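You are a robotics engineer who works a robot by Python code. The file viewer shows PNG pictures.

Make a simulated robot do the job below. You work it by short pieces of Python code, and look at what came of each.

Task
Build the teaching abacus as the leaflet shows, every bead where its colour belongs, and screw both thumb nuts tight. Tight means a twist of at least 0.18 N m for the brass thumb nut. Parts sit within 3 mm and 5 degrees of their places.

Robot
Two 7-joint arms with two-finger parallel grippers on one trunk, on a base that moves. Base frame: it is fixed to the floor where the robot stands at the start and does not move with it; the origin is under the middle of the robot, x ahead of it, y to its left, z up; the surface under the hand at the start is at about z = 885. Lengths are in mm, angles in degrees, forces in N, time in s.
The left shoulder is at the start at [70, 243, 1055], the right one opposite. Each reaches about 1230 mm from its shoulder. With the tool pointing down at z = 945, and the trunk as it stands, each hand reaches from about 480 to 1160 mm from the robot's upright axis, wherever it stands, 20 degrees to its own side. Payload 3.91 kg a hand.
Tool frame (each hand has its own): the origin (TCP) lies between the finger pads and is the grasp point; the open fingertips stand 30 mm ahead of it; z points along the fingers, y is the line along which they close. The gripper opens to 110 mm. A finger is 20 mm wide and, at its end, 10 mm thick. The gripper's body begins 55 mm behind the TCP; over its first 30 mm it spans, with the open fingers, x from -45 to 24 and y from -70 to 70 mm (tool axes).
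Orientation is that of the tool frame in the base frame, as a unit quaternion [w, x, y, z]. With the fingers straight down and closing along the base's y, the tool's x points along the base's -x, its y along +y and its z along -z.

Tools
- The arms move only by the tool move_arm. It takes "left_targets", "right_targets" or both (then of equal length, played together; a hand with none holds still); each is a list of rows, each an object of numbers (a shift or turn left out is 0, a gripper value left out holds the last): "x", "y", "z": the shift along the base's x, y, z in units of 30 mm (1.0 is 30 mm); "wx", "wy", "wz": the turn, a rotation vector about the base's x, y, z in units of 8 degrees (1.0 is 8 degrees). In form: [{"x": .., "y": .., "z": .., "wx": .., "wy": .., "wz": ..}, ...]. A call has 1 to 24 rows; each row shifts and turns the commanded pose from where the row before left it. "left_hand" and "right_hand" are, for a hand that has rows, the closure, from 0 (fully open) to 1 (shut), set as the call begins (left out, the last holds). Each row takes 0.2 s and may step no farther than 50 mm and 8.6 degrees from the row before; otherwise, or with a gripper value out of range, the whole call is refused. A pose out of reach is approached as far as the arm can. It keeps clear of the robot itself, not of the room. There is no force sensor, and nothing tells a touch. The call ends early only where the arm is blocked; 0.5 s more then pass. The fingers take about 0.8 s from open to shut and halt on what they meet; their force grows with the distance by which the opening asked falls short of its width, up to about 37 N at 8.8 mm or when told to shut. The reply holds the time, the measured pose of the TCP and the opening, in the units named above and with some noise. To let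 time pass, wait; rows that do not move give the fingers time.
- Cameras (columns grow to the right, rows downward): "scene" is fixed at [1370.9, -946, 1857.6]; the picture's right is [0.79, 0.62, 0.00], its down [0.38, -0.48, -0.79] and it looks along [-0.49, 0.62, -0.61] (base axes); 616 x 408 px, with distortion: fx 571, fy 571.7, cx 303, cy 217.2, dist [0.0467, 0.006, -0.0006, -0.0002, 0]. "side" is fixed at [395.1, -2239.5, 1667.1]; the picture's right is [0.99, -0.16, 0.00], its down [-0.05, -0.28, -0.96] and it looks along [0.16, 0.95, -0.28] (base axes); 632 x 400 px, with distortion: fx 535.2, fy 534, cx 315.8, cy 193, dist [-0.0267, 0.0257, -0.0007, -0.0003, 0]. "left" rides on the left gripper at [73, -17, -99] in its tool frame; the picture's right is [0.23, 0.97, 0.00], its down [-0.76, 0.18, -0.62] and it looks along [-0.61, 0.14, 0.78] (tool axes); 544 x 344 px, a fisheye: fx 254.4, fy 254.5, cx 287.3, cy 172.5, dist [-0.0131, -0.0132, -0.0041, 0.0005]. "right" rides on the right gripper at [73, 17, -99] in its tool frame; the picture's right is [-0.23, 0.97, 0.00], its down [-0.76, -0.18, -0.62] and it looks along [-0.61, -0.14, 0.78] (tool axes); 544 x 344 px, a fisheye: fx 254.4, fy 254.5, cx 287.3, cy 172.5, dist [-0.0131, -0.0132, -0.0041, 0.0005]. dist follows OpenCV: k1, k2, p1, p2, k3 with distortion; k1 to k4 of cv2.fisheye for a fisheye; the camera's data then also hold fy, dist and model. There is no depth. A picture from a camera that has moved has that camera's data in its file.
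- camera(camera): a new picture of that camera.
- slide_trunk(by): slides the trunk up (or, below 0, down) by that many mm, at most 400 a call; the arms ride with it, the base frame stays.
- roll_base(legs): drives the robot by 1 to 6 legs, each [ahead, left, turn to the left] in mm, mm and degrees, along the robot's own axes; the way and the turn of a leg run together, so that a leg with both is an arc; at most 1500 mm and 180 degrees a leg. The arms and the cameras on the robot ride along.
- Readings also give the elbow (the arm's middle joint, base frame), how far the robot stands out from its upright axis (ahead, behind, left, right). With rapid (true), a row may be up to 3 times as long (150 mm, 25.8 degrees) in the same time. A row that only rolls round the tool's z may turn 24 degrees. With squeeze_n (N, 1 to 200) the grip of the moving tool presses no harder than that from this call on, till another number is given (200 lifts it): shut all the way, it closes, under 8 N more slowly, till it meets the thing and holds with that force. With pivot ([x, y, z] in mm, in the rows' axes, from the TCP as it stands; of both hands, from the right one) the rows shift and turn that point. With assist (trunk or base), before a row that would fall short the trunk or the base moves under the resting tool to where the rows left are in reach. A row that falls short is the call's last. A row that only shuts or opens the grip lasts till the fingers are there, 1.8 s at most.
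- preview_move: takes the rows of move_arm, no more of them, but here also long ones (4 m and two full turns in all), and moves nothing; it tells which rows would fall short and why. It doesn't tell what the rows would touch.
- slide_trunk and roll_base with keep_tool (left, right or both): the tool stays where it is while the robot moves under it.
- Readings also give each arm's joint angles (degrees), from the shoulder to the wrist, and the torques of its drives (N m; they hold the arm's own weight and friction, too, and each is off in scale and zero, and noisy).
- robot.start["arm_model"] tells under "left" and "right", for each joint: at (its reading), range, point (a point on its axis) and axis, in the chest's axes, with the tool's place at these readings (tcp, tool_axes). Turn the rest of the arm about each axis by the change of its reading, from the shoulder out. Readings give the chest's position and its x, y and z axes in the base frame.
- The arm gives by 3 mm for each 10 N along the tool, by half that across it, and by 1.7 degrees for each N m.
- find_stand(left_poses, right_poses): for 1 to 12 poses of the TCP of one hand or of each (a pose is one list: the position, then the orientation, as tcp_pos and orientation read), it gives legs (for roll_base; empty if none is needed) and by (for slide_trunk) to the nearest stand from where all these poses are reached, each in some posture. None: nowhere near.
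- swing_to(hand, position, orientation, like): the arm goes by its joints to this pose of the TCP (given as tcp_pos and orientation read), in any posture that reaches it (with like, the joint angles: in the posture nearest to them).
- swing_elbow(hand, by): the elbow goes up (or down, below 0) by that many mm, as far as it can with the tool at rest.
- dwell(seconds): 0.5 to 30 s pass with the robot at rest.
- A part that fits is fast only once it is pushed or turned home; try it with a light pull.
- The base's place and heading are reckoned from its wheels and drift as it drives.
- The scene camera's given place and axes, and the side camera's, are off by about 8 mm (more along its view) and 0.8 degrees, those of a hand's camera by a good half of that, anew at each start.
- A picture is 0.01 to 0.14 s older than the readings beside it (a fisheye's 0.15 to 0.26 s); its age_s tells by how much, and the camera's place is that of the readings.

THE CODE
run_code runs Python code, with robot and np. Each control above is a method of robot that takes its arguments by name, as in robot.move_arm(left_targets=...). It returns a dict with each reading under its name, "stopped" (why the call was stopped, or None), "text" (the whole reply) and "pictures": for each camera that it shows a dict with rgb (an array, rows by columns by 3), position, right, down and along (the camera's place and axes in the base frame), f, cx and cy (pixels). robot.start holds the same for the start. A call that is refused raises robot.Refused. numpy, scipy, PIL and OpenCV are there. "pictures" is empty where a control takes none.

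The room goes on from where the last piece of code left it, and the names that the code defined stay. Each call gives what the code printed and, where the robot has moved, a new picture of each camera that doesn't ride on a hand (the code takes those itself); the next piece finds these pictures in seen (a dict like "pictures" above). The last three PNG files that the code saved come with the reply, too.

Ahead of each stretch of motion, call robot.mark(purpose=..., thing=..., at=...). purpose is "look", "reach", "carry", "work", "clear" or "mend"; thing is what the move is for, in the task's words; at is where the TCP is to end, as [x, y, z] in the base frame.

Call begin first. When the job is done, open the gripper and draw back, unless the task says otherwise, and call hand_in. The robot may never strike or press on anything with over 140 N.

Request:
begin()

```text
The code runs in /workdir/runs/start0.
t: 0.0
left_tcp_pos: [599.9, 223.1, 1168.3]
left_orientation: [-0.001, 0.0, 1.0, -0.001]
left_finger_gap: 109.9
left_joint angles: [100.6, 50.8, -65.2, 117.4, -67.5, 115.2, -106.8]
left_joint torques: [22.2, -3.59, 6.4, -4.8, 0.48, -1.09, -0.3]
left_elbow: [427.8, 639.6, 1139.4]
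right_tcp_pos: [770.2, -373.6, 1223.9]
right_orientation: [0.0, 0.0, 1.0, 0.0]
right_finger_gap: 109.9
right_joint angles: [112.1, 51.9, -81.3, 89.7, -75.6, 115.4, -137.9]
right_joint torques: [37.77, -14.7, 19.27, -3.81, 0.33, -0.1, 0.31]
right_elbow: [403.2, -645.8, 1196.3]
trunk travel left (down, up): [-500.0, 440.0]
robot x, y, heading: [-0.7, 1.3, 0.0]
stands out: [838.0, 270.0, 731.0, 734.0]
chest position: [9.5, -0.6, 1054.0]
chest axes: [[1.0, 0.0, -0.0091], [0.0, 1.0, 0.0005], [0.0091, -0.0005, 1.0]]
at 0 s; pictures: scene, side
```

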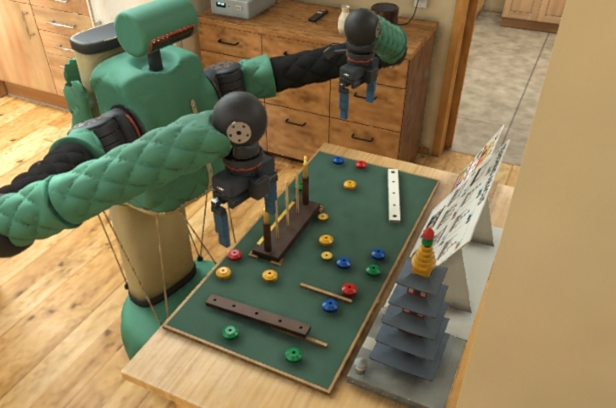

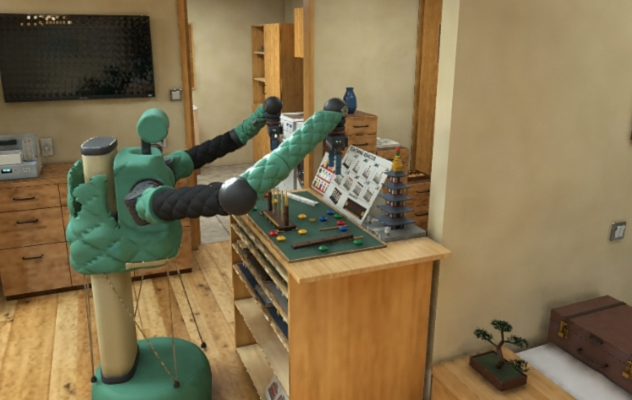

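```python
import cv2, numpy as np
from PIL import Image
print(robot.start.keys())
print(robot.start.get('arm_model'))
P={}
for c in ['left','right','scene','side']:
    r=robot.camera(camera=c)
    P[c]=r['pictures'][c]
    print(c,{k:v for k,v in P[c].items() if k!='rgb'})
def save(img,name,s=2):
    im=Image.fromarray(np.asarray(img)); im=im.resize((int(im.width*s),int(im.height*s)),Image.LANCZOS); im.save(name)
save(P['left']['rgb'],'l.png',2.5);save(P['right']['rgb'],'r.png',2.5);save(P['scene']['rgb'][110:408,110:520],'s.png',3.5)
```

```text
dict_keys(['stopped', 'text', 't', 'left_tcp_pos', 'left_orientation', 'left_finger_gap', 'left_joint angles', 'left_joint torques', 'left_elbow', 'right_tcp_pos', 'right_orientation', 'right_finger_gap', 'right_joint angles', 'right_joint torques', 'right_elbow', 'trunk travel left (down, up)', 'robot x, y, heading', 'stands out', 'chest position', 'chest axes', 'pictures', 'arm_model'])
{'left': {'at': [100.61, 50.8, -65.17, 117.42, -67.5, 115.2, -106.81], 'range': [[-66.0, 170.0], [-23.0, 147.0], [-147.0, 147.0], [2.0, 144.0], [-164.0, 164.0], [-115.0, 115.0], [-172.0, 172.0]], 'point': [[60.4, 156.4, 1.2], [60.4, 243.0, 1.2], [161.0, 368.8, 20.9], [418.3, 640.9, 87.3], [489.9, 518.3, 169.4], [576.5, 224.4, 315.6], [577.4, 224.4, 260.6]], 'axis': [[0.0, -1.0, 0.0005], [-0.1931, 0.0005, 0.9812], [-0.6201, -0.775, -0.1216], [0.4945, -0.2658, -0.8275], [-0.255, 0.8658, -0.4305], [0.9569, 0.2899, 0.0163], [-0.0171, 0.0004, 0.9999]], 'slides': [False, False, False, False, False, False, False], 'tcp': [579.7, 224.4, 125.6], 'tool_axes': [[-0.9999, -0.0007, -0.0171], [-0.0007, 1.0, -0.0004], [0.0171, -0.0004, -0.9999]]}, 'right': {'at': [112.07, 51.95, -81.3, 89.73, -75.62, 115.37, -137.93], 'range': [[-66.0, 170.0], [-23.0, 147.0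], [-147.0, 147.0], [2.0, 144.0], [-164.0, 164.0], [-115.0, 115.0], [-172.0, 172.0]], 'point': [[60.4, -155.3, 1.4], [60.4, -242.0, 1.4], [152.7, -369.7, 39.9], [392.6, -645.1, 146.0], [519.6, -577.7, 224.9], [744.7, -372.0, 374.1], [745.7, -372.1, 319.2]], 'axis': [[0.0, -1.0, 0.0005], [0.3842, -0.0005, -0.9232], [0.5691, -0.7873, 0.2372], [-0.4898, -0.0928, 0.8669], [0.6632, 0.6058, 0.4396], [-0.6699, 0.7424, -0.0124], [0.0175, -0.001, -0.9998]], 'slides': [False, False, False, False, False, False, False], 'tcp': [748.0, -372.2, 184.2], 'tool_axes': [[-0.9998, 0.0001, -0.0175], [0.0001, 1.0, -0.001], [0.0175, -0.001, -0.9998]]}}
left {'position': array([ 528.1,  205.5, 1267.5]), 'right': array([-0.2255,  0.9743,  0.0017]), 'down': array([0.7627, 0.1754, 0.6226]), 'along': array([ 0.6062,  0.1416, -0.7826]), 'f': 254.4, 'cx': 287.3, 'cy': 172.5, 'fy': 254.5, 'dist': array([-0.0131, -0.0132, -0.0041,  0.0005]), 'model': 'fisheye', 'age_s': 0.221}
right {'position': array([ 697.1, -356.2, 1322.2]), 'right': array([2.269e-01, 9.739e-01, 1.000e-04]), 'down': array([ 0.7621, -0.1777,  0.6226]), 'along': array([ 0.6064, -0.1412, -0.7826]), 'f': 254.4, 'cx': 287.3, 'cy': 172.5, 'fy': 254.5, 'dist': array([-0.0131, -0.0132, -0.0041,  0.0005]), 'model': 'fisheye', 'age_s': 0.181}
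scene {'position': array([1370.9, -946. , 1857.6]), 'right': array([0.7869, 0.6171, 0.    ]), 'down': array([ 0.379 , -0.4833, -0.7891]), 'along': array([-0.487 ,  0.621 , -0.6142]), 'f': 571.0, 'cx': 303.0, 'cy': 217.2, 'fy': 571.7, 'dist': array([ 0.0467,  0.006 , -0.0006, -0.0002,  0.    ]), 'model': 'radial', 'age_s': 0.066}
side {'position': array([  395.1, -2239.5,  1667.1]), 'right': array([ 0.9868, -0.1618,  0.    ]), 'down': array([-0.0457, -0.2785, -0.9594]), 'along': array([ 0.1553,  0.9467, -0.2822]), 'f': 535.2, 'cx': 315.8, 'cy': 193.0, 'fy': 534.0, 'dist': array([-0.0267,  0.0257, -0.0007, -0.0003,  0.    ]), 'model': 'radial', 'age_s': 0.095}
at 0 s; pictures: l.png, r.png, s.png
```

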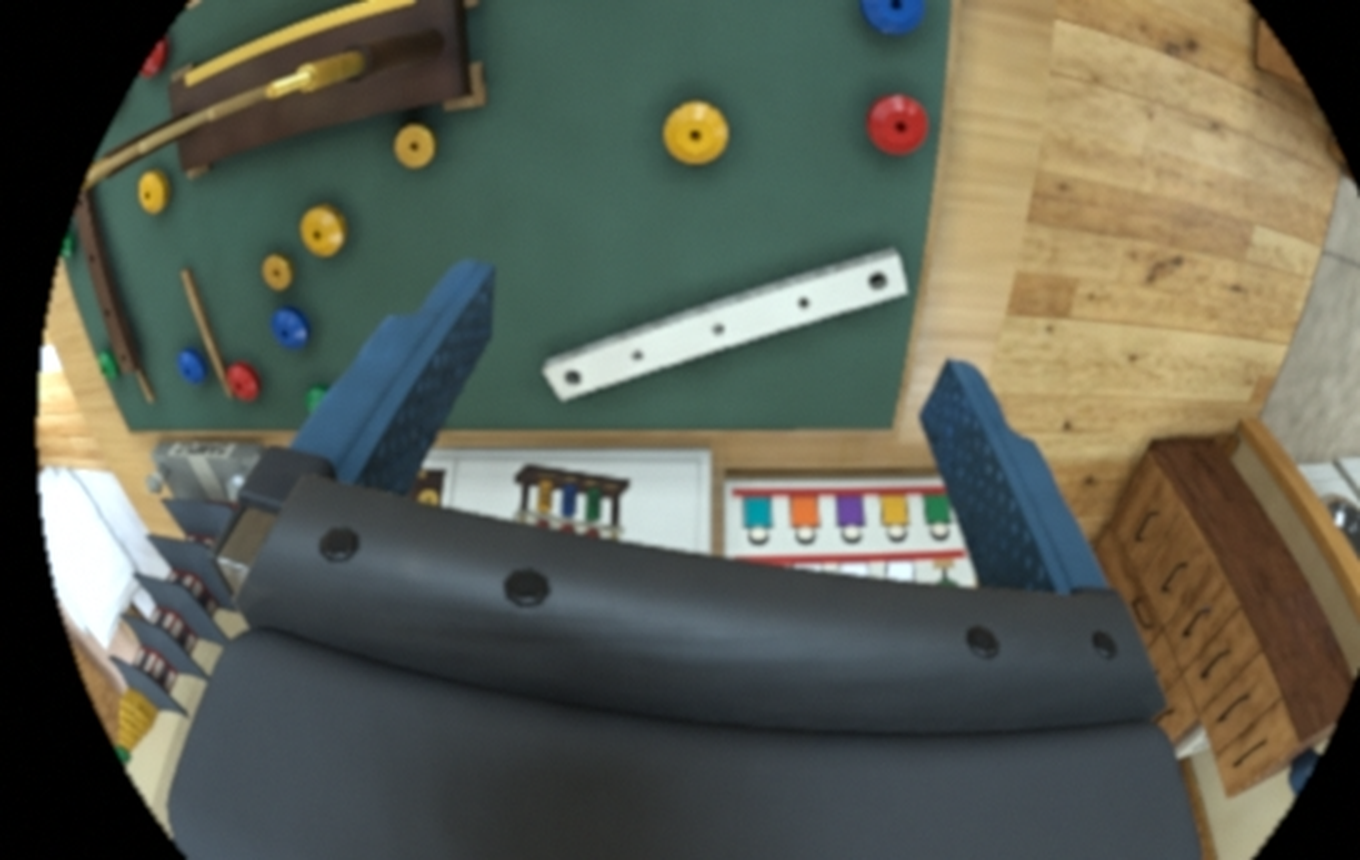

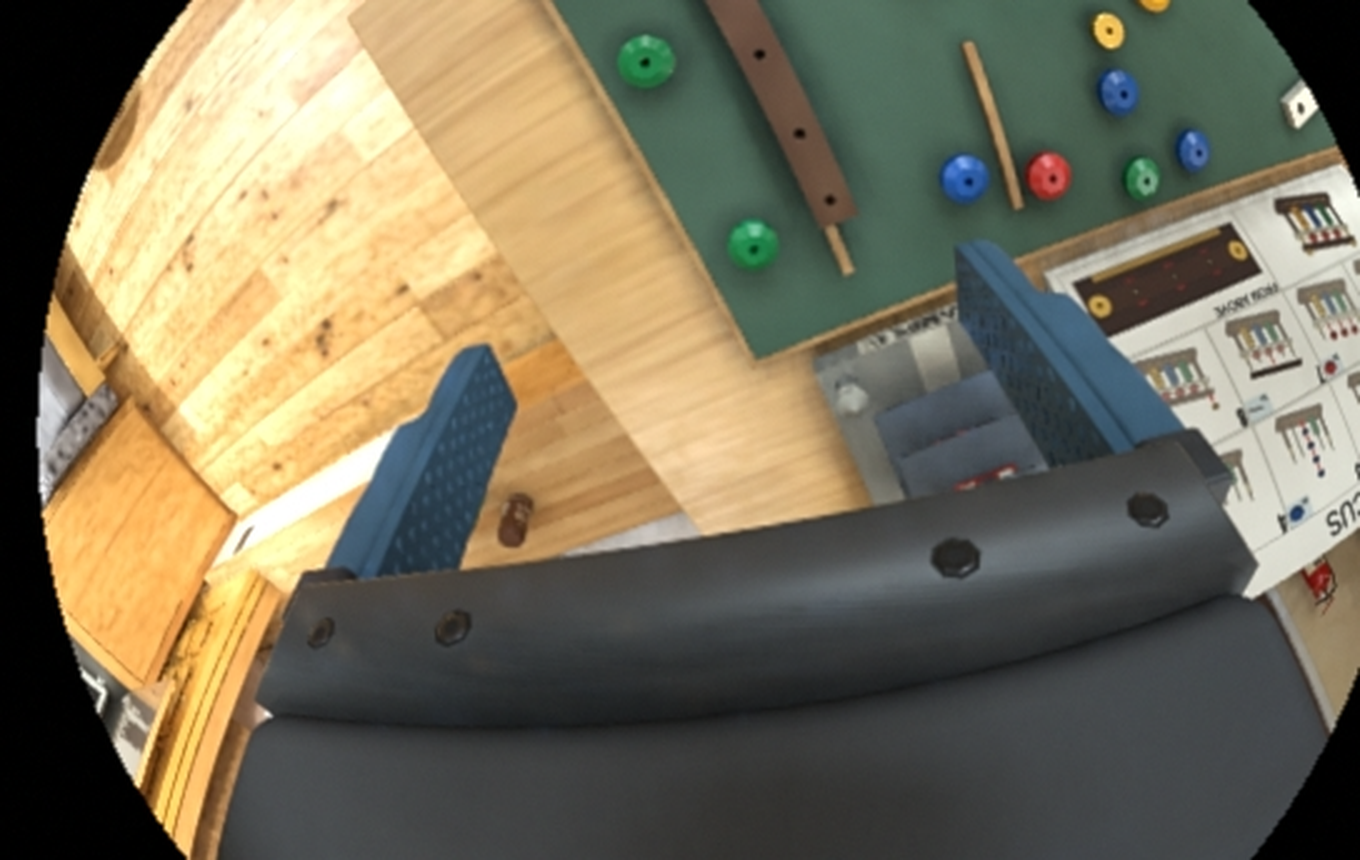

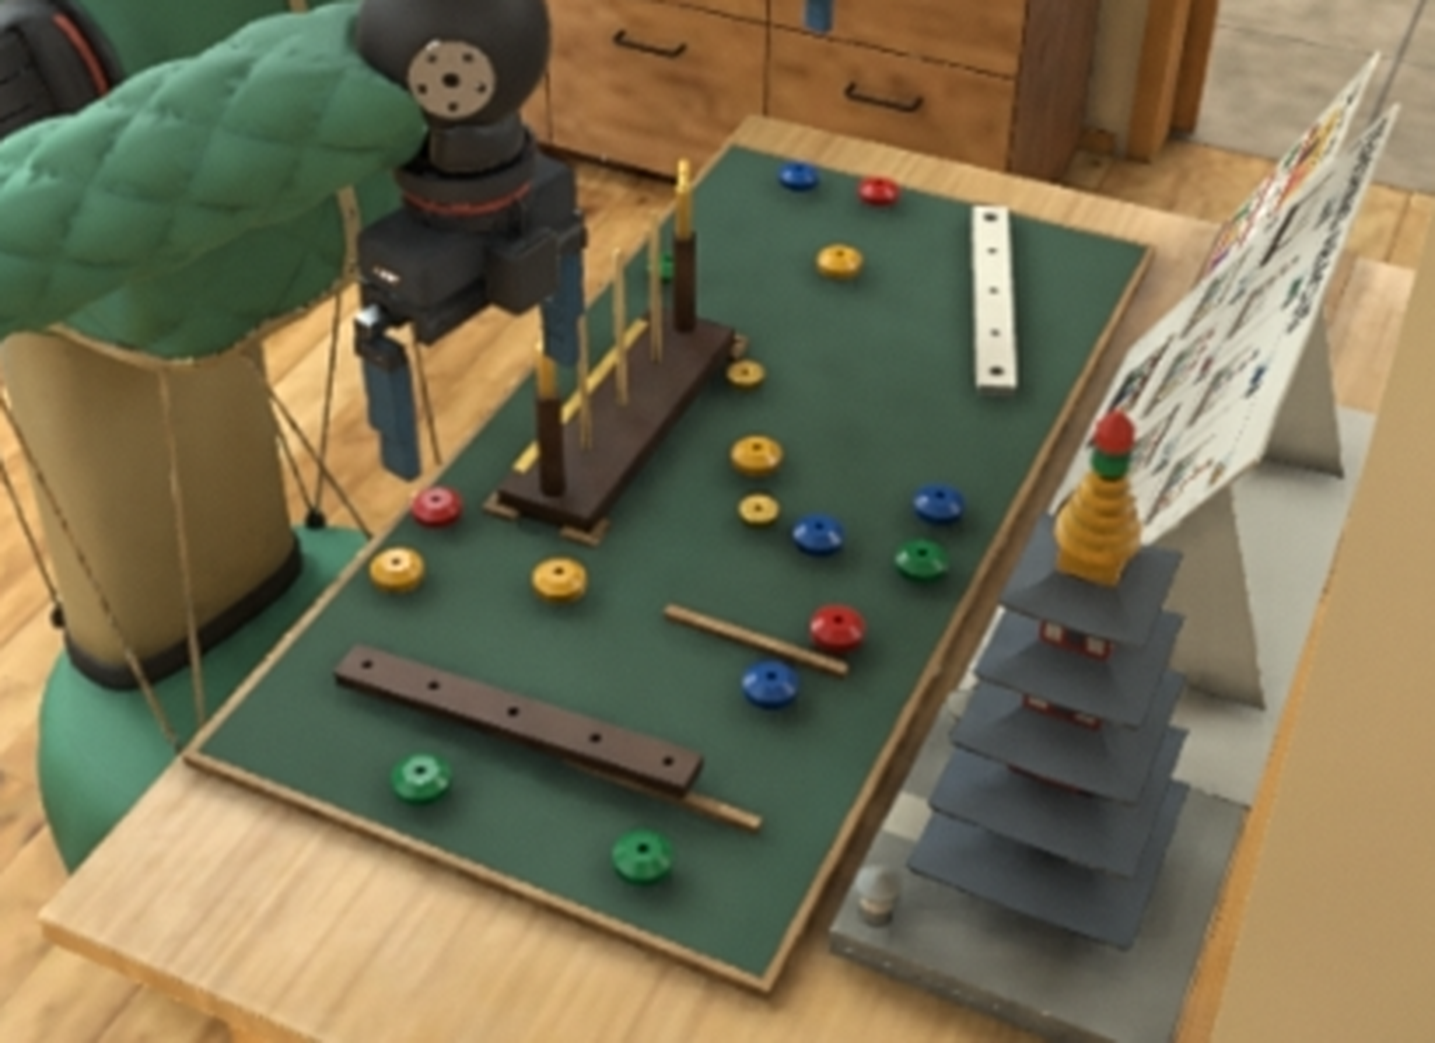

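```python
save(P['side']['rgb'][130:270,240:450],'side.png',7)
def ray(p,u,v):
    x=(u-p['cx'])/p['f']; y=(v-p['cy'])/p.get('fy',p['f'])
    K=np.array([[p['f'],0,p['cx']],[0,p.get('fy',p['f']),p['cy']],[0,0,1.]])
    if p['model']=='fisheye':
        td=np.hypot(x,y); k=p['dist']; t=td
        for _ in range(20):
            f=t*(1+k[0]*t**2+k[1]*t**4+k[2]*t**6+k[3]*t**8)-td
            df=1+3*k[0]*t**2+5*k[1]*t**4+7*k[2]*t**6+9*k[3]*t**8
            t-=f/df
        s=np.sin(t)/td if td>1e-9 else 1
        d=np.array([x*s,y*s,np.cos(t)])
    else:
        q=cv2.undistortPoints(np.array([[[u,v]]],float),K,np.array(p['dist'],float))[0,0]
        d=np.array([q[0],q[1],1.]); d/=np.linalg.norm(d)
    w=d[0]*np.array(p['right'])+d[1]*np.array(p['down'])+d[2]*np.array(p['along'])
    return np.array(p['position'],float), w/np.linalg.norm(w)
def proj(p,X):
    X=np.atleast_2d(np.array(X,float))-p['position']
    c=np.stack([X@p['right'],X@p['down'],X@p['along']],-1)
    k=p['dist']
    if p['model']=='fisheye':
        r=np.hypot(c[:,0],c[:,1]); t=np.arctan2(r,c[:,2])
        td=t*(1+k[0]*t**2+k[1]*t**4+k[2]*t**6+k[3]*t**8)
        s=td/np.maximum(r,1e-9); x=c[:,0]*s;y=c[:,1]*s
    else:
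        a=c[:,0]/c[:,2];b=c[:,1]/c[:,2];r2=a*a+b*b
        f=1+k[0]*r2+k[1]*r2**2+k[4]*r2**3
        x=a*f+2*k[2]*a*b+k[3]*(r2+2*a*a); y=b*f+k[2]*(r2+2*b*b)+2*k[3]*a*b
    return np.stack([p['f']*x+p['cx'],p.get('fy',p['f'])*y+p['cy']],-1)
def onz(p,u,v,z):
    o,d=ray(p,u,v); return o+d*(z-o[2])/d[2]
def tri(rays):
    A=np.zeros((3,3));b=np.zeros(3)
    for o,d in rays:
        M=np.eye(3)-np.outer(d,d);A+=M;b+=M@o
    X=np.linalg.solve(A,b)
    return X,[float(np.linalg.norm(np.cross(X-o,d))) for o,d in rays]
def S(u,v): return (u/3.5+110-0.5+0.5/3.5, v/3.5+110-0.5+0.5/3.5)
def H(u,v,s=2.5): return ((u+0.5)/s-0.5,(v+0.5)/s-0.5)
pts={'blueL':(798,173),'redL':(879,187),'yelL':(840,255),'grnhid':(662,265),'nut1':(745,371),'yel2':(757,450),'nut2':(759,507),'blue2':(819,530),'blue3':(939,499),'grn2':(921,554),'red2':(837,622),'blue4':(770,679),'red3':(437,500),'yel3':(397,563),'yel4':(559,574),'grn3':(421,771),'grn4':(643,850)}
for k,v in pts.items(): print(k,onz(P['scene'],*S(*v),900).round(0))
for k,v in {'mat_nl':(735,146),'mat_fl':(1150,247),'mat_fr':(768,988),'mat_nr':(186,757),'w1':(989,216),'w2':(996,371),'b1':(367,663),'b2':(668,761)}.items(): print(k,onz(P['scene'],*S(*v),890).round(0))
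for k,(a,b) in {'yelL':((840,255),(695,134)),'redL':((879,187),(899,126)),'nut1':((745,371),(414,146)),'w1':((989,216),(878,280)),'w2':((996,371),(572,377))}.items():
    print(k,tri([ray(P['scene'],*S(*a)),ray(P['left'],*H(*b))]))
for k,(a,b) in {'grn3':((421,771),(645,62)),'grn4':((643,850),(753,245)),'blue4':((770,679),(968,180)),'red2':((837,622),(1052,176)),'b2':((668,761),(830,200))}.items():
    print(k,tri([ray(P['scene'],*S(*a)),ray(P['right'],*H(*b))]))
```

```text
blueL [514. 323. 900.]
redL [584. 348. 900.]
yelL [617. 239. 900.]
grnhid [508. 134. 900.]
nut1 [649.  61. 900.]
yel2 [714. -11. 900.]
nut2 [752. -61. 900.]
blue2 [800. -55. 900.]
blue3 [850.  26. 900.]
grn2 [871. -31. 900.]
red2 [ 862. -123.  900.]
blue4 [ 858. -193.  900.]
red3 [ 565. -199.  900.]
yel3 [ 589. -264.  900.]
yel4 [ 685. -203.  900.]
grn3 [ 733. -390.  900.]
grn4 [ 880. -352.  900.]
mat_nl [432. 338. 890.]
mat_fl [812. 425. 890.]
mat_fr [ 991. -378.  890.]
mat_nr [ 601. -466.  890.]
w1 [678. 381. 890.]
w2 [798. 193. 890.]
b1 [ 633. -338.  890.]
b2 [ 843. -282.  890.]
yelL (array([613.96198424, 218.33550431, 907.18344476]), [14.00278138036895, 14.002781380368948])
redL (array([578.12622655, 332.70194515, 900.77104649]), [13.90526215342157, 13.905262153421791])
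nut1 (array([643.85391701,  47.99184119, 905.80553305]), [11.858733208913357, 11.858733208913254])
w1 (array([679.43899239, 355.5924556 , 896.57297787]), [12.96839836744815, 12.968398367448106])
w2 (array([798.82129822, 167.45481369, 900.51288313]), [12.364510224612573, 12.364510224612667])
grn3 (array([ 728.65374803, -401.03924861,  906.51174514]), [11.308195061732311, 11.30819506173235])
grn4 (array([ 873.54796156, -361.81375386,  898.70706794]), [11.418767950620577, 11.418767950620694])
blue4 (array([ 851.42195255, -197.59007746,  891.59756206]), [9.85082135268048, 9.850821352680674])
red2 (array([ 855.73295047, -124.57908596,  888.0274579 ]), [9.726849293748662, 9.726849293748902])
b2 (array([ 847.55924564, -303.30832736,  905.80828763]), [10.740045177640154, 10.74004517764001])
at 0 s; pictures: side.png
```

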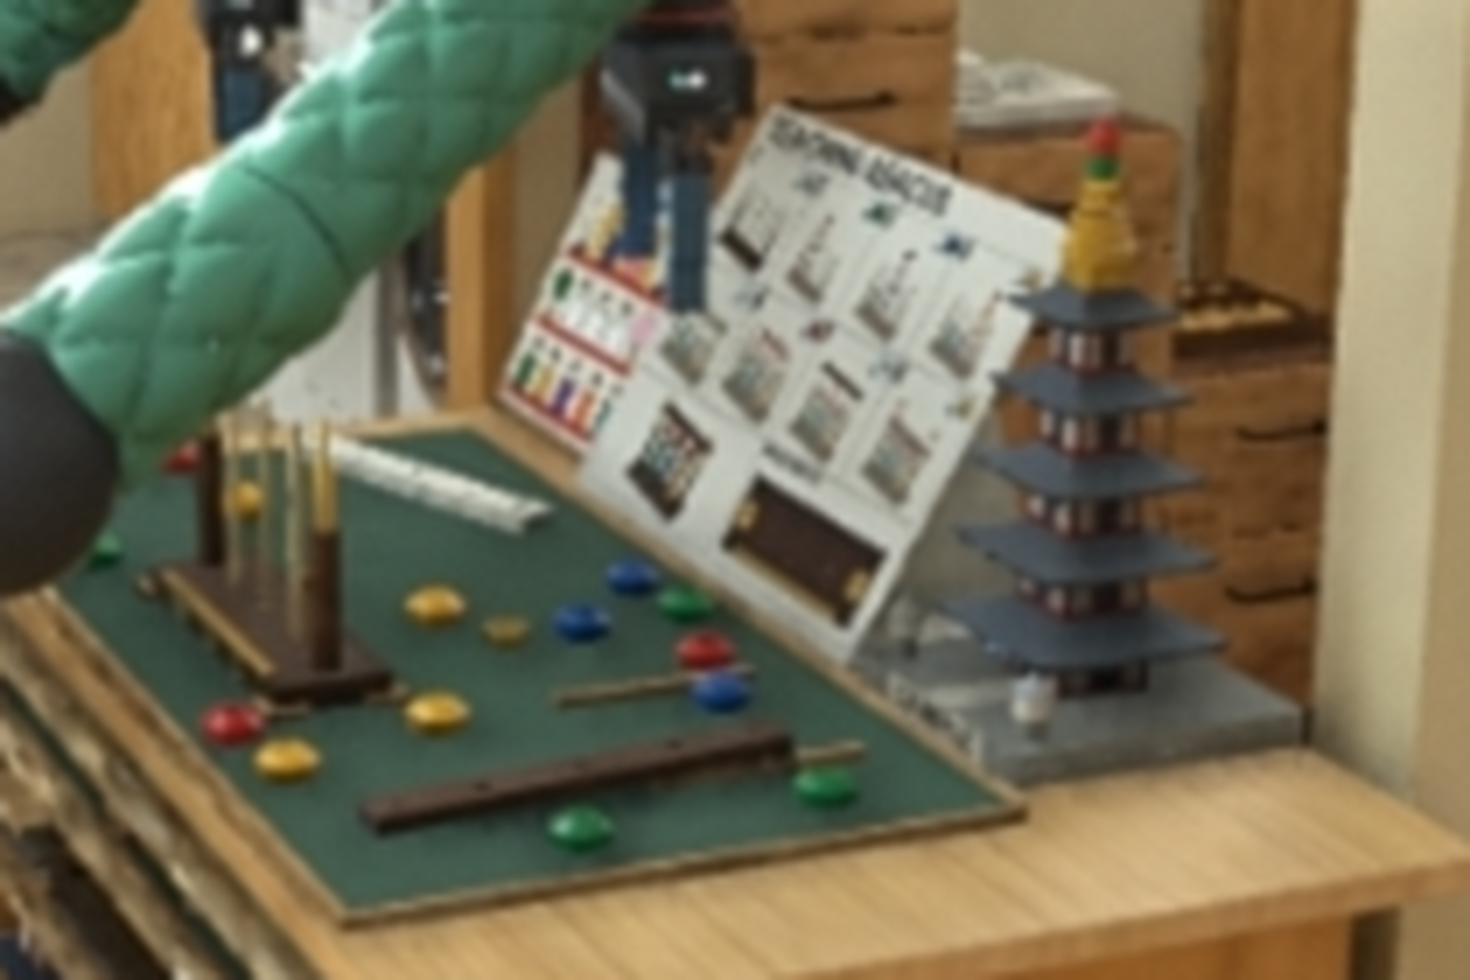

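```python
def SD(u,v): return ((u+0.5)/7-0.5+240,(v+0.5)/7-0.5+130)
for k,(a,b) in {'TL':((1395,105),(780,102)),'pagtop':((1115,432),(1103,135)),'fr':((768,988),(1025,810)),'nr':((186,757),(345,918)),'grn3':((421,780),(582,828)),'posttopR':((546,345),(326,420)),'red3':((437,505),(232,722)),'TL2':((1377,53),(610,152))}.items():
    print(k,tri([ray(P['scene'],*S(*a)),ray(P['side'],*SD(*b))]))
print(onz(P['side'],*SD(848,660),890), onz(P['side'],*SD(578,480),890))
print(onz(P['left'],*H(712,450),890), onz(P['right'],*H(1045,268),890))
print(robot.start['text'])
```

```text
TL (array([1001.87531611,  345.06930242, 1139.58255692]), [5.862851698664304, 5.862851698664191])
pagtop (array([1064.51629795, -203.64913524, 1226.48274025]), [4.686583147076649, 4.686583147076683])
fr (array([ 982.80352986, -368.54856475,  880.21975226]), [4.283936271039038, 4.283936271039101])
nr (array([ 590.66297738, -459.90399364,  882.25613627]), [3.609398761576802, 3.609398761576875])
grn3 (array([ 728.56940076, -387.64525833,  893.59164829]), [4.450452398709079, 4.4504523987090865])
posttopR (array([ 624.01180319, -143.33705672, 1051.008197  ]), [13.620861046710623, 13.620861046710633])
red3 (array([ 556.01136773, -192.1316336 ,  891.92986593]), [4.885909610455922, 4.885909610455888])
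TL2 (array([ 917.29516701,  556.63325878, 1061.26875332]), [6.261973158233543, 6.261973158233592])
[ 937.08969244 -129.11099666  890.        ] [839.20489905 272.52800964 890.        ]
[839.11439361 272.53070809 890.        ] [ 928.03545406 -142.33773195  890.        ]
t: 0.0
left_tcp_pos: [599.9, 223.1, 1168.3]
left_orientation: [-0.001, 0.0, 1.0, -0.001]
left_finger_gap: 109.9
left_joint angles: [100.6, 50.8, -65.2, 117.4, -67.5, 115.2, -106.8]
left_joint torques: [22.2, -3.59, 6.4, -4.8, 0.48, -1.09, -0.3]
left_elbow: [427.8, 639.6, 1139.4]
right_tcp_pos: [770.2, -373.6, 1223.9]
right_orientation: [0.0, 0.0, 1.0, 0.0]
right_finger_gap: 109.9
right_joint angles: [112.1, 51.9, -81.3, 89.7, -75.6, 115.4, -137.9]
right_joint torques: [37.77, -14.7, 19.27, -3.81, 0.33, -0.1, 0.31]
right_elbow: [403.2, -645.8, 1196.3]
trunk travel left (down, up): [-500.0, 440.0]
robot x, y, heading: [-0.7, 1.3, 0.0]
stands out: [838.0, 270.0, 731.0, 734.0]
chest position: [9.5, -0.6, 1054.0]
chest axes: [[1.0, 0.0, -0.0091], [0.0, 1.0, 0.0005], [0.0091, -0.0005, 1.0]]
at 0 s; pictures: none, as the robot has not moved
```

```python
from scipy.spatial.transform import Rotation as Rot, Slerp
import pickle
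def q2R(q): return Rot.from_quat([q[1],q[2],q[3],q[0]])
def R2q(R): x=R.as_quat(); return [float(x[3]),float(x[0]),float(x[1]),float(x[2])]
DOWN=q2R([0,0,1,0])
def Rz(a): return Rot.from_euler('z',a,degrees=True)
def Rv(ax,a): ax=np.array(ax,float); return Rot.from_rotvec(ax/np.linalg.norm(ax)*np.radians(a))
cmd={h:[np.array(robot.start[h+'_tcp_pos'],float),q2R(robot.start[h+'_orientation'])] for h in ['left','right']}
last=dict(robot.start)
def path_rows(p0,R0,wps,vmax=45,wmax=8.0,nmin=1,n=None):
    # wps: list of (pos,R); straight pieces
    rows=[];p=np.array(p0,float);R=R0
    for w in wps:
        p1=np.array(w[0],float);R1=w[1] if w[1] is not None else R
        vm=w[2] if len(w)>2 else vmax
        rv=(R1*R.inv()).as_rotvec(degrees=True)
        k=max(nmin,int(np.ceil(np.linalg.norm(p1-p)/vm-1e-9)),int(np.ceil(np.linalg.norm(rv)/wmax-1e-9)))
        d=(p1-p)/k/30;w_=rv/k/8
        rows+=[dict(x=float(d[0]),y=float(d[1]),z=float(d[2]),wx=float(w_[0]),wy=float(w_[1]),wz=float(w_[2])) for _ in range(k)]
        p,R=p1,R1
    return rows,p,R
def show(r,hands=('left','right')):
    for h in hands:
        e=(q2R(r[h+'_orientation'])*cmd[h][1].inv()).as_rotvec(degrees=True)
        print(h,'tcp',np.array(r[h+'_tcp_pos']),'err',(np.array(r[h+'_tcp_pos'])-cmd[h][0]).round(1),'rot err',e.round(2),'gap',r[h+'_finger_gap'],'q',np.array(r[h+'_joint angles']))
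    print('t',r['t'],'stopped',r['stopped'])
def go(h,wps,grip=None,quiet=False,vmax=45,wmax=8.0,**kw):
    global last
    rows,p,R=path_rows(*cmd[h],wps,vmax,wmax)
    while rows:
        a={h+'_targets':rows[:24]};rows=rows[24:]
        if grip is not None: a[h+'_hand']=float(grip)
        r=robot.move_arm(**a,**kw);last=r
        if r['stopped']:
            print('STOPPED',r['text']); cmd[h]=[np.array(r[h+'_tcp_pos'],float),q2R(r[h+'_orientation'])]; return r
    cmd[h]=[p,R]
    if not quiet: show(r,[h])
    return r
def prev(h,wps,start=None):
    p,R=start if start is not None else cmd[h]
    rows,_,_=path_rows(p,R,wps,1000,60)
    r=robot.preview_move(**{h+'_targets':rows}); print(r['text']); return r
PICS=[]
def snap(h,tag='',n=1):
    rs=[robot.camera(camera=h) for _ in range(n)]
    r=rs[-1];p=dict(r['pictures'][h]);p['rgb']=np.mean([x['pictures'][h]['rgb'] for x in rs],0).round().astype(np.uint8)
    p['cam']=h;p['tag']=tag
    if h in('left','right'):
        p['all']=[({k:np.array(x['pictures'][h][k]) for k in('position','right','down','along')},x.get(h+'_tcp_pos'),x.get(h+'_orientation')) for x in rs]
        for k in('position','right','down','along'): p[k]=np.mean([x['pictures'][h][k] for x in rs],0)
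        p['cmd']=(cmd[h][0].copy(),cmd[h][1])
    PICS.append(p);p['id']=len(PICS)-1
    return p
print(robot.camera(camera='left').keys())
Rl=Rv([-0.2255,0.974,0],-35)*DOWN
cam=np.array([727,42,1187.]); tl=cam-Rl.apply([73,-17,-99]); print(tl)
prev('left',[(tl,Rl)])
```

```text
dict_keys(['stopped', 'text', 'taken', 'pictures'])
[ 842.1149491    68.75043226 1148.89536946]
every row is in reach
at 0 s; pictures: scene, side
```

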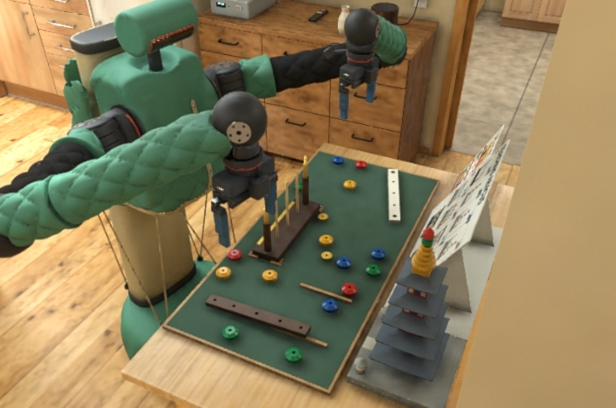

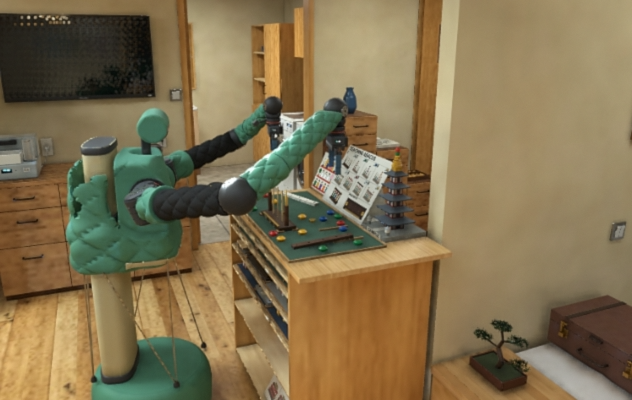

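```python
L0=snap('left','start',6);R0=snap('right','start',6);S0=snap('scene','start',6);D0=snap('side','start',6)
print([a[0]['position'] for a in L0['all']])
robot.mark(purpose='look',thing='leaflet',at=[float(x) for x in tl])
go('left',[(tl,Rl)])
robot.dwell(seconds=0.5)
L1=snap('left','leaflet',8)
save(L1['rgb'][::-1,::-1],'l.png',3)
```

```text
[array([ 528.1,  205.5, 1267.5]), array([ 528.1,  205.5, 1267.5]), array([ 528.1,  205.5, 1267.5]), array([ 528.1,  205.5, 1267.5]), array([ 528.1,  205.5, 1267.5]), array([ 528.1,  205.5, 1267.5])]
left tcp [ 841.8   68.  1149. ] err [-0.3 -0.8  0.1] rot err [ 0.1  -0.15  0.14] gap 109.9 q [ 111.3   31.7  -89.8   99.7 -105.4   92.1 -113.6]
t 2.6 stopped None
at 3 s; pictures: scene, side, l.png
```

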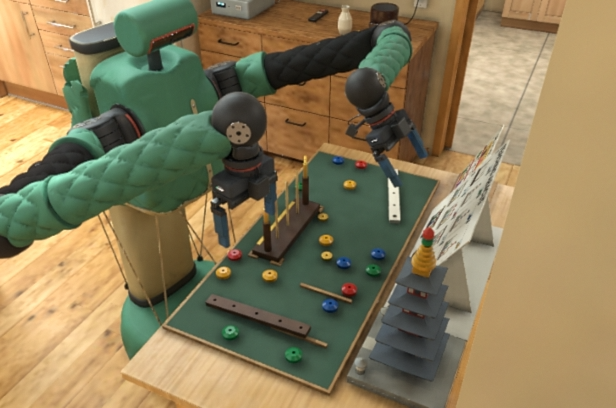

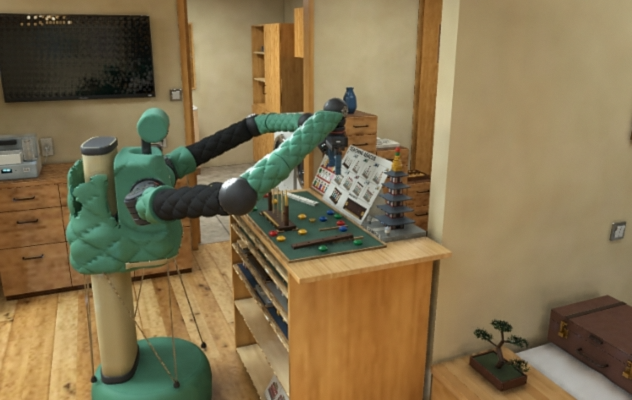

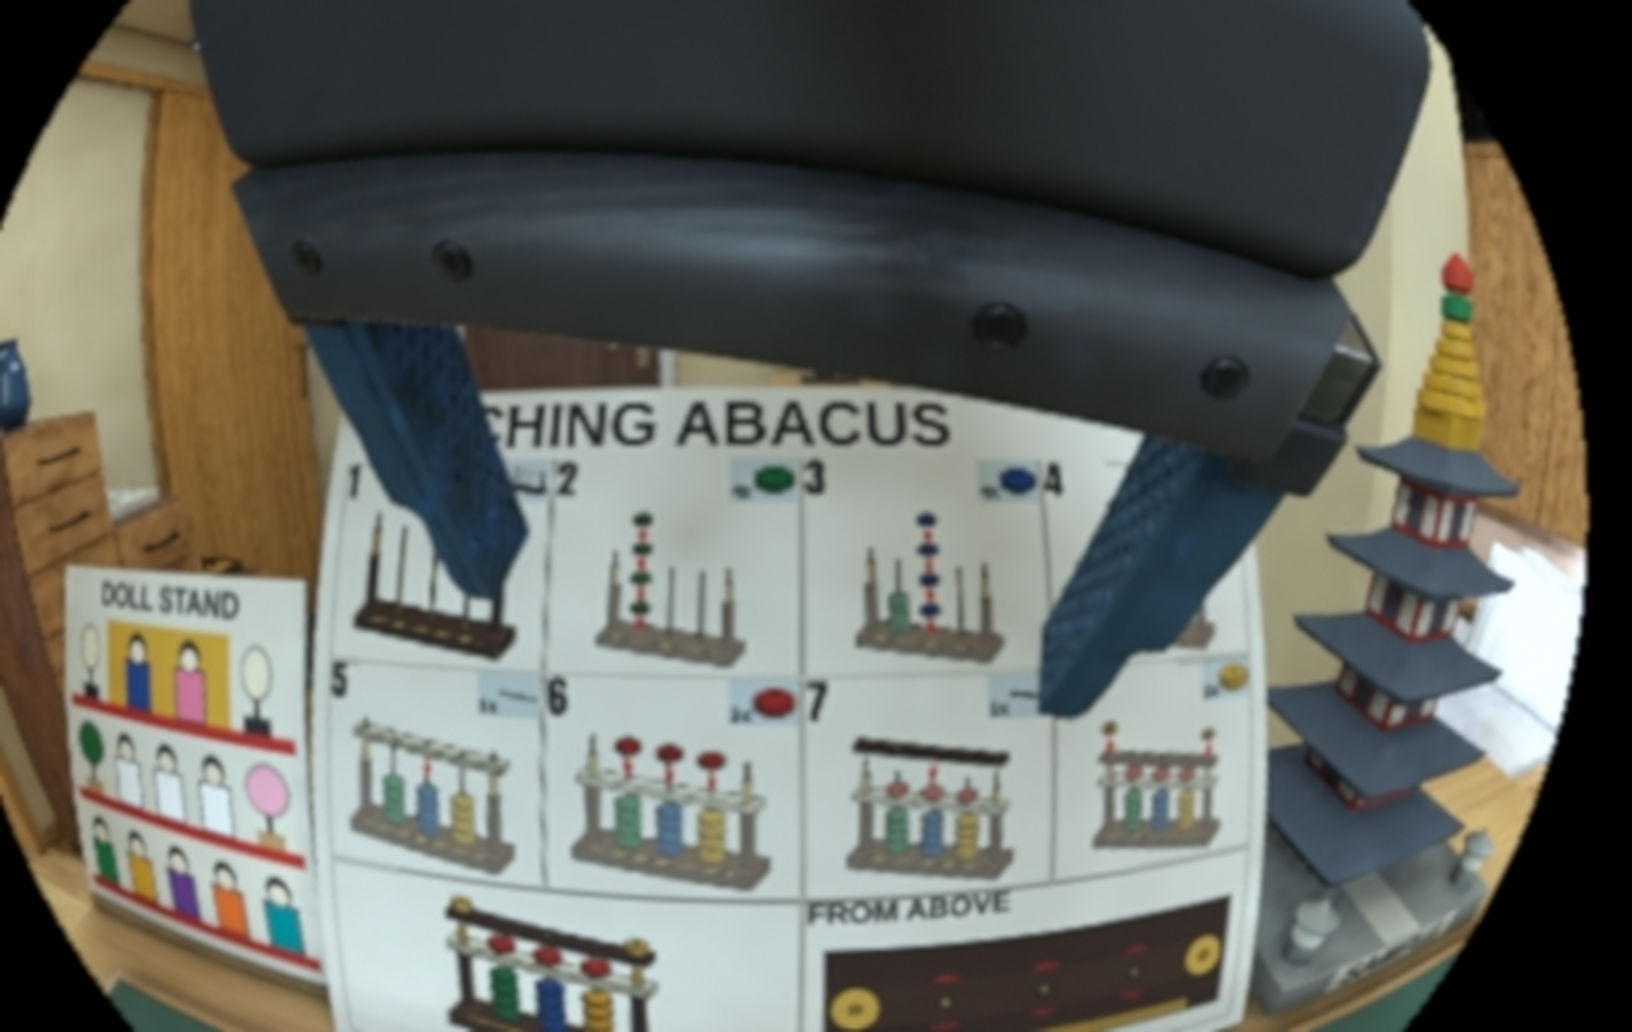

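```python
def warp(p,O,U,V,nu,nv,s,interp=cv2.INTER_CUBIC):
    uu,vv=np.meshgrid(np.arange(int(nu*s))/s,np.arange(int(nv*s))/s)
    X=np.array(O,float)+uu.reshape(-1,1)*np.array(U,float)+vv.reshape(-1,1)*np.array(V,float)
    q=proj(p,X).astype(np.float32).reshape(uu.shape+(2,))
    return cv2.remap(p['rgb'],q[...,0],q[...,1],interp)
U=np.array([0.216,-0.976,0]);Fw=np.array([0.976,0.216,0]);V=-(Fw*np.sin(np.radians(35))+np.array([0,0,1])*np.cos(np.radians(35)))
O=np.array([1002,345,1140.])-U*20-V*20
a=warp(L1,O,U,V,470,340,3.4)
def sharpen(a,s=3,k=1.2):
    a=a.astype(np.float32);return np.clip(a+k*(a-cv2.GaussianBlur(a,(0,0),s)),0,255).astype(np.uint8)
Image.fromarray(sharpen(a,5)).save('a.png')
b=warp(R0,O+V*170,U,V,470,170,3.4);c=warp(L0,O+V*170,U,V,470,170,3.4)
Image.fromarray(sharpen(np.vstack([b,c]),5)).save('b.png')
save(sharpen(cv2.resize(L0['rgb'][0:120,30:230],None,fx=7,fy=7,interpolation=cv2.INTER_CUBIC),7),'c.png',1)
```

```text
at 3 s; pictures: a.png, b.png, c.png
```

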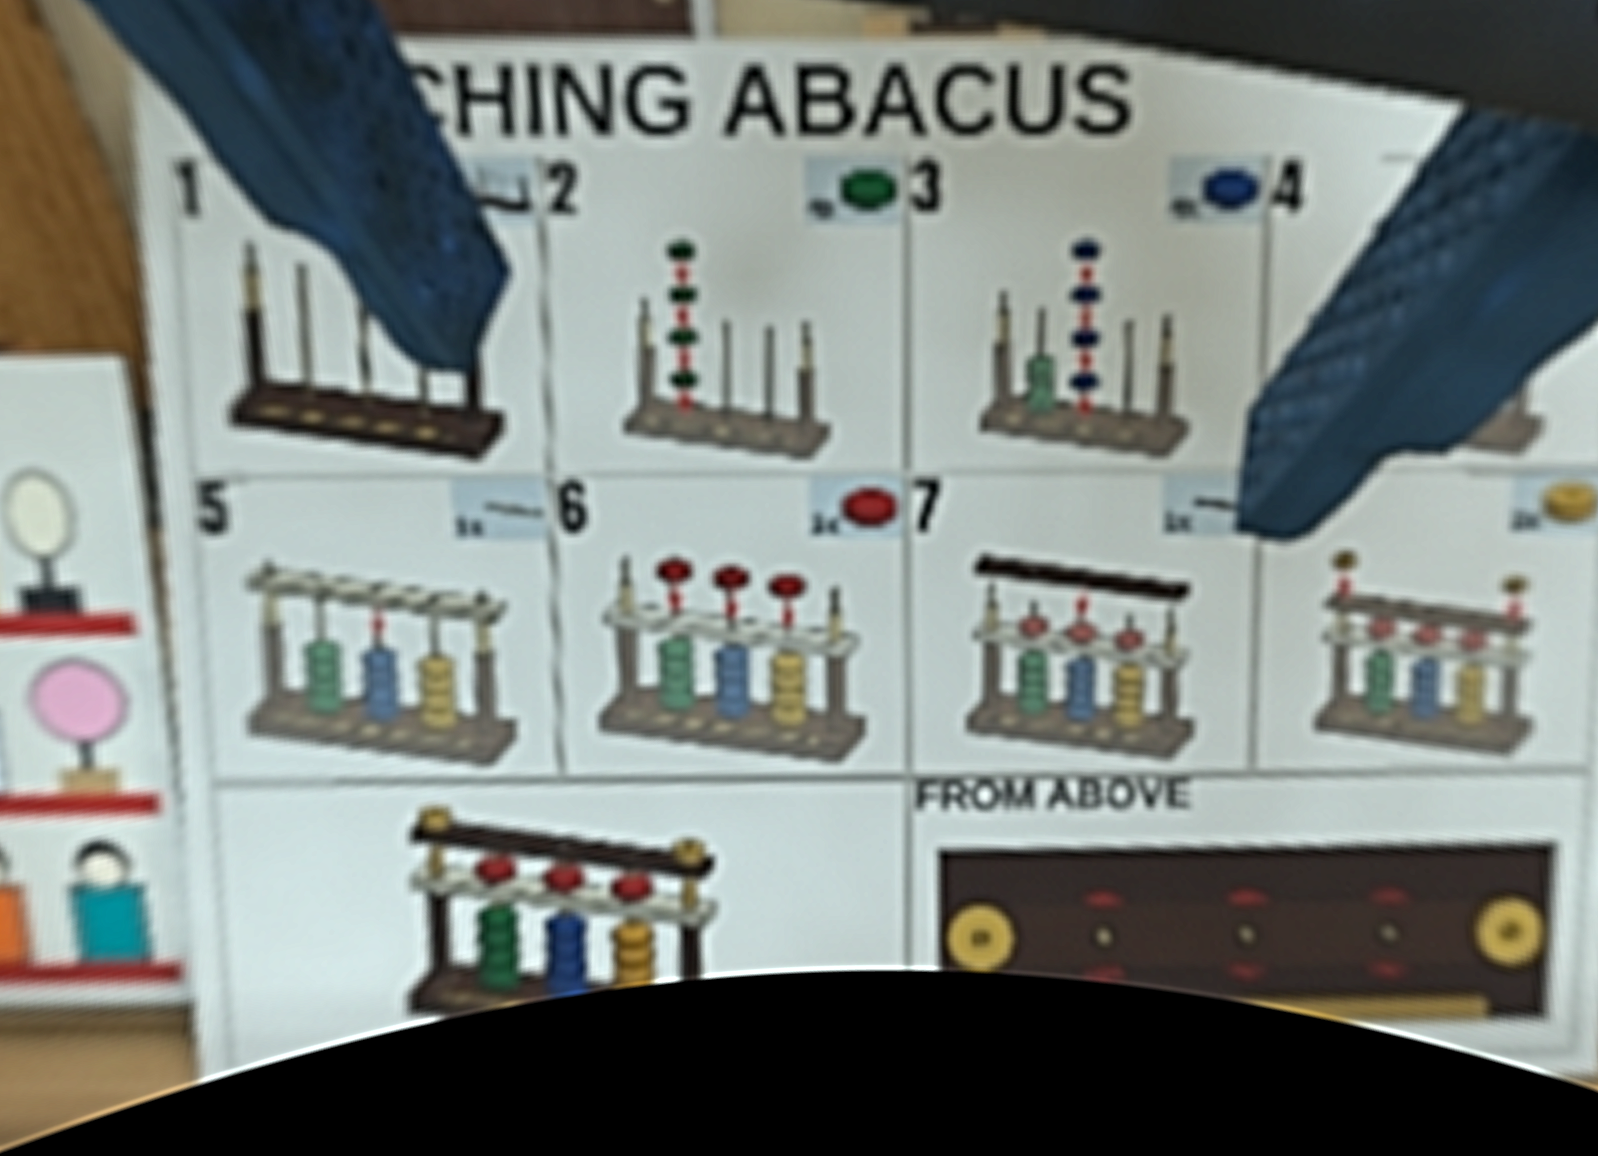

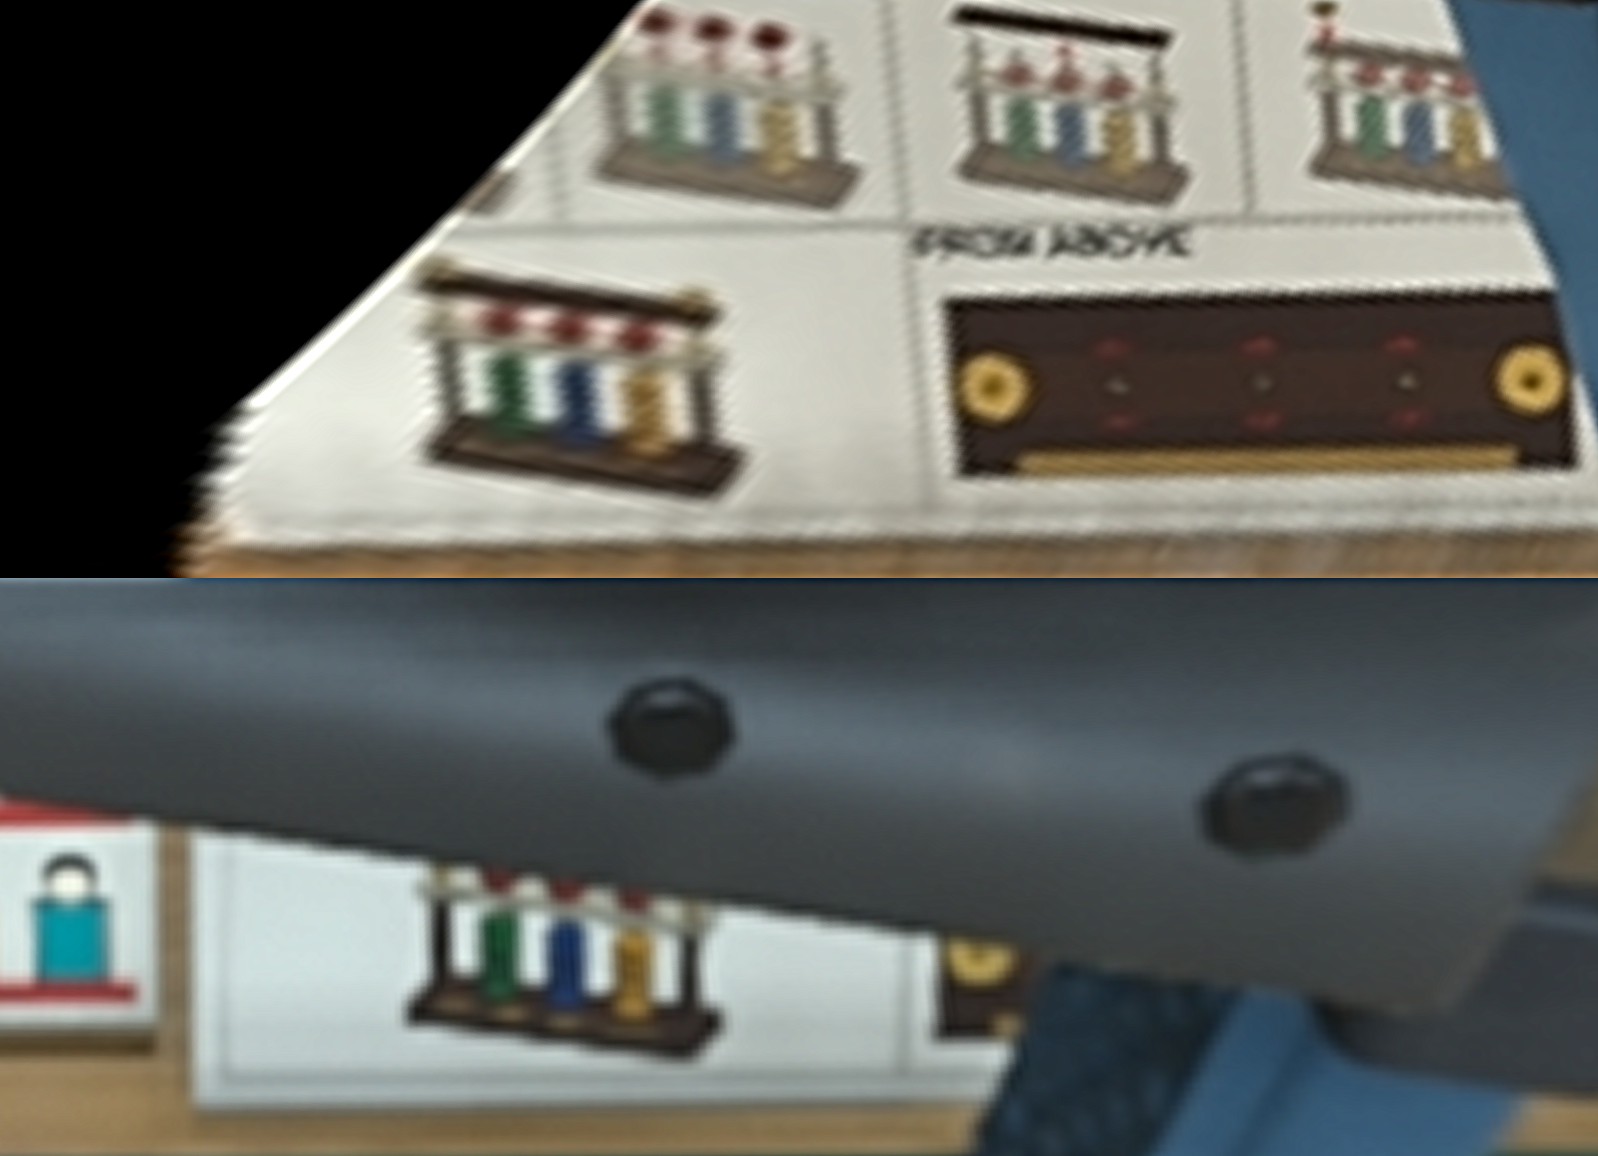

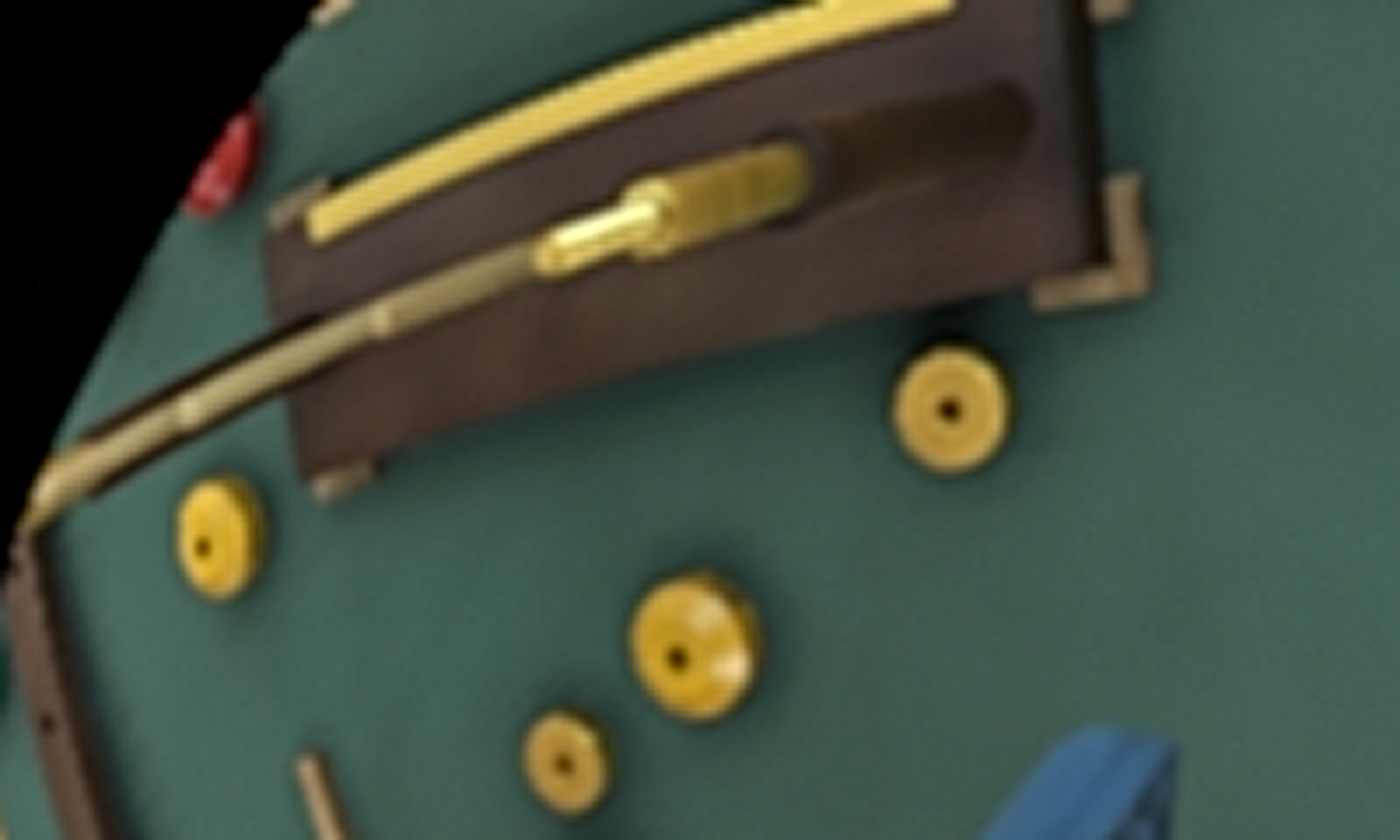

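```python
from scipy.optimize import least_squares
MOUNT={'left':(np.array([73,-17,-99.]),),'right':(np.array([73,17,-99.]),)}
def holec(p,uv,r=3.0,it=4):
    g=p['rgb'].astype(np.float32).max(2)
    k=8;u,v=uv
    for i in range(it):
        R_=r*1.6
        xs=np.arange(-R_,R_+1e-6,1/k);X,Y=np.meshgrid(xs,xs)
        a=cv2.remap(g,(X+u).astype(np.float32),(Y+v).astype(np.float32),cv2.INTER_CUBIC)
        d=np.hypot(X,Y);m=d<r*(1.5 if i==0 else 1.2)
        lo=a[m].min();hi=np.percentile(a[(d>r)&(d<R_)],30)
        w=np.clip((lo+0.6*(hi-lo))-a,0,0.4*(hi-lo))*m
        if w.sum()<=0: return None
        u+=(w*X).sum()/w.sum();v+=(w*Y).sum()/w.sum()
    return np.array([u,v])
def crops(items,name,half=14,s=8,cols=8):
    out=[]
    for p,uv,lab in items:
        xs=(np.arange(2*half*s)+0.5)/s-half;X,Y=np.meshgrid(xs,xs)
        a=cv2.remap(p['rgb'],(X+uv[0]).astype(np.float32),(Y+uv[1]).astype(np.float32),cv2.INTER_CUBIC).copy()
        c=half*s;cv2.drawMarker(a,(c,c),(255,0,255),cv2.MARKER_CROSS,9,1);cv2.putText(a,lab,(3,14),0,0.5,(255,255,255),1)
        out.append(a)
    while len(out)%cols and len(out)>cols: out.append(out[0]*0)
    Image.fromarray(np.vstack([np.hstack(out[i:i+cols]) for i in range(0,len(out),cols)])).save(name)
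OBS={}  # (picid,name)->(uv,sigma)
def add(p,name,uv,sig=0.3): OBS[(p['id'],name)]=(np.array(uv,float),sig)
it=[]
sp={'blueL':(798,171),'redL':(879,185),'yelL':(840,253),'nut1':(745,371),'yel2':(757,447),'nut2':(759,507),'blue2':(819,528),'blue3':(939,496),'grn2':(921,553),'red2':(837,620),'blue4':(770,677),'red3':(437,499),'yel3':(397,562),'yel4':(559,572),'grn3':(421,771),'grn4':(643,850),'w0':(989,216),'w1':(991,251),'w2':(993,290),'w3':(995,332),'w4':(996,371),'b0':(367,663),'b1':(434,685),'b2':(513,711),'b3':(595,738),'b4':(668,761)}
for k,v in sp.items():
    uv=holec(S0,S(*v),1.6);it.append((S0,uv,'S '+k));add(S0,k,uv,0.35)
for k,v in {'blueL':(896,3),'redL':(900,126),'yelL':(695,134),'nut1':(414,146),'yel2':(318,235),'nut2':(276,273),'blue2':(286,328),'yel4':(148,195),'red2':(239,382),'w0':(878,280),'w1':(803,302),'w2':(718,328),'w3':(637,355),'w4':(572,377)}.items():
    if k=='blueL': continue
    uv=holec(L0,H(*v),2.2 if k not in('w0','w4') else 4);it.append((L0,uv,'L '+k));add(L0,k,uv)
for k,v in {'grn3':(645,62),'grn4':(753,245),'blue4':(968,180),'red2':(1052,176),'b4':(830,200),'b3':(799,133),'b2':(759,54),'nut2':(1109,31),'blue2':(1122,93),'grn2':(1146,180),'blue3':(1196,152),'w4':(1301,107)}.items():
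    uv=holec(R0,H(*v),2.3);it.append((R0,uv,'R '+k));add(R0,k,uv)
crops(it,'a.png',11,8,9)
```

```text
at 3 s; pictures: a.png
```

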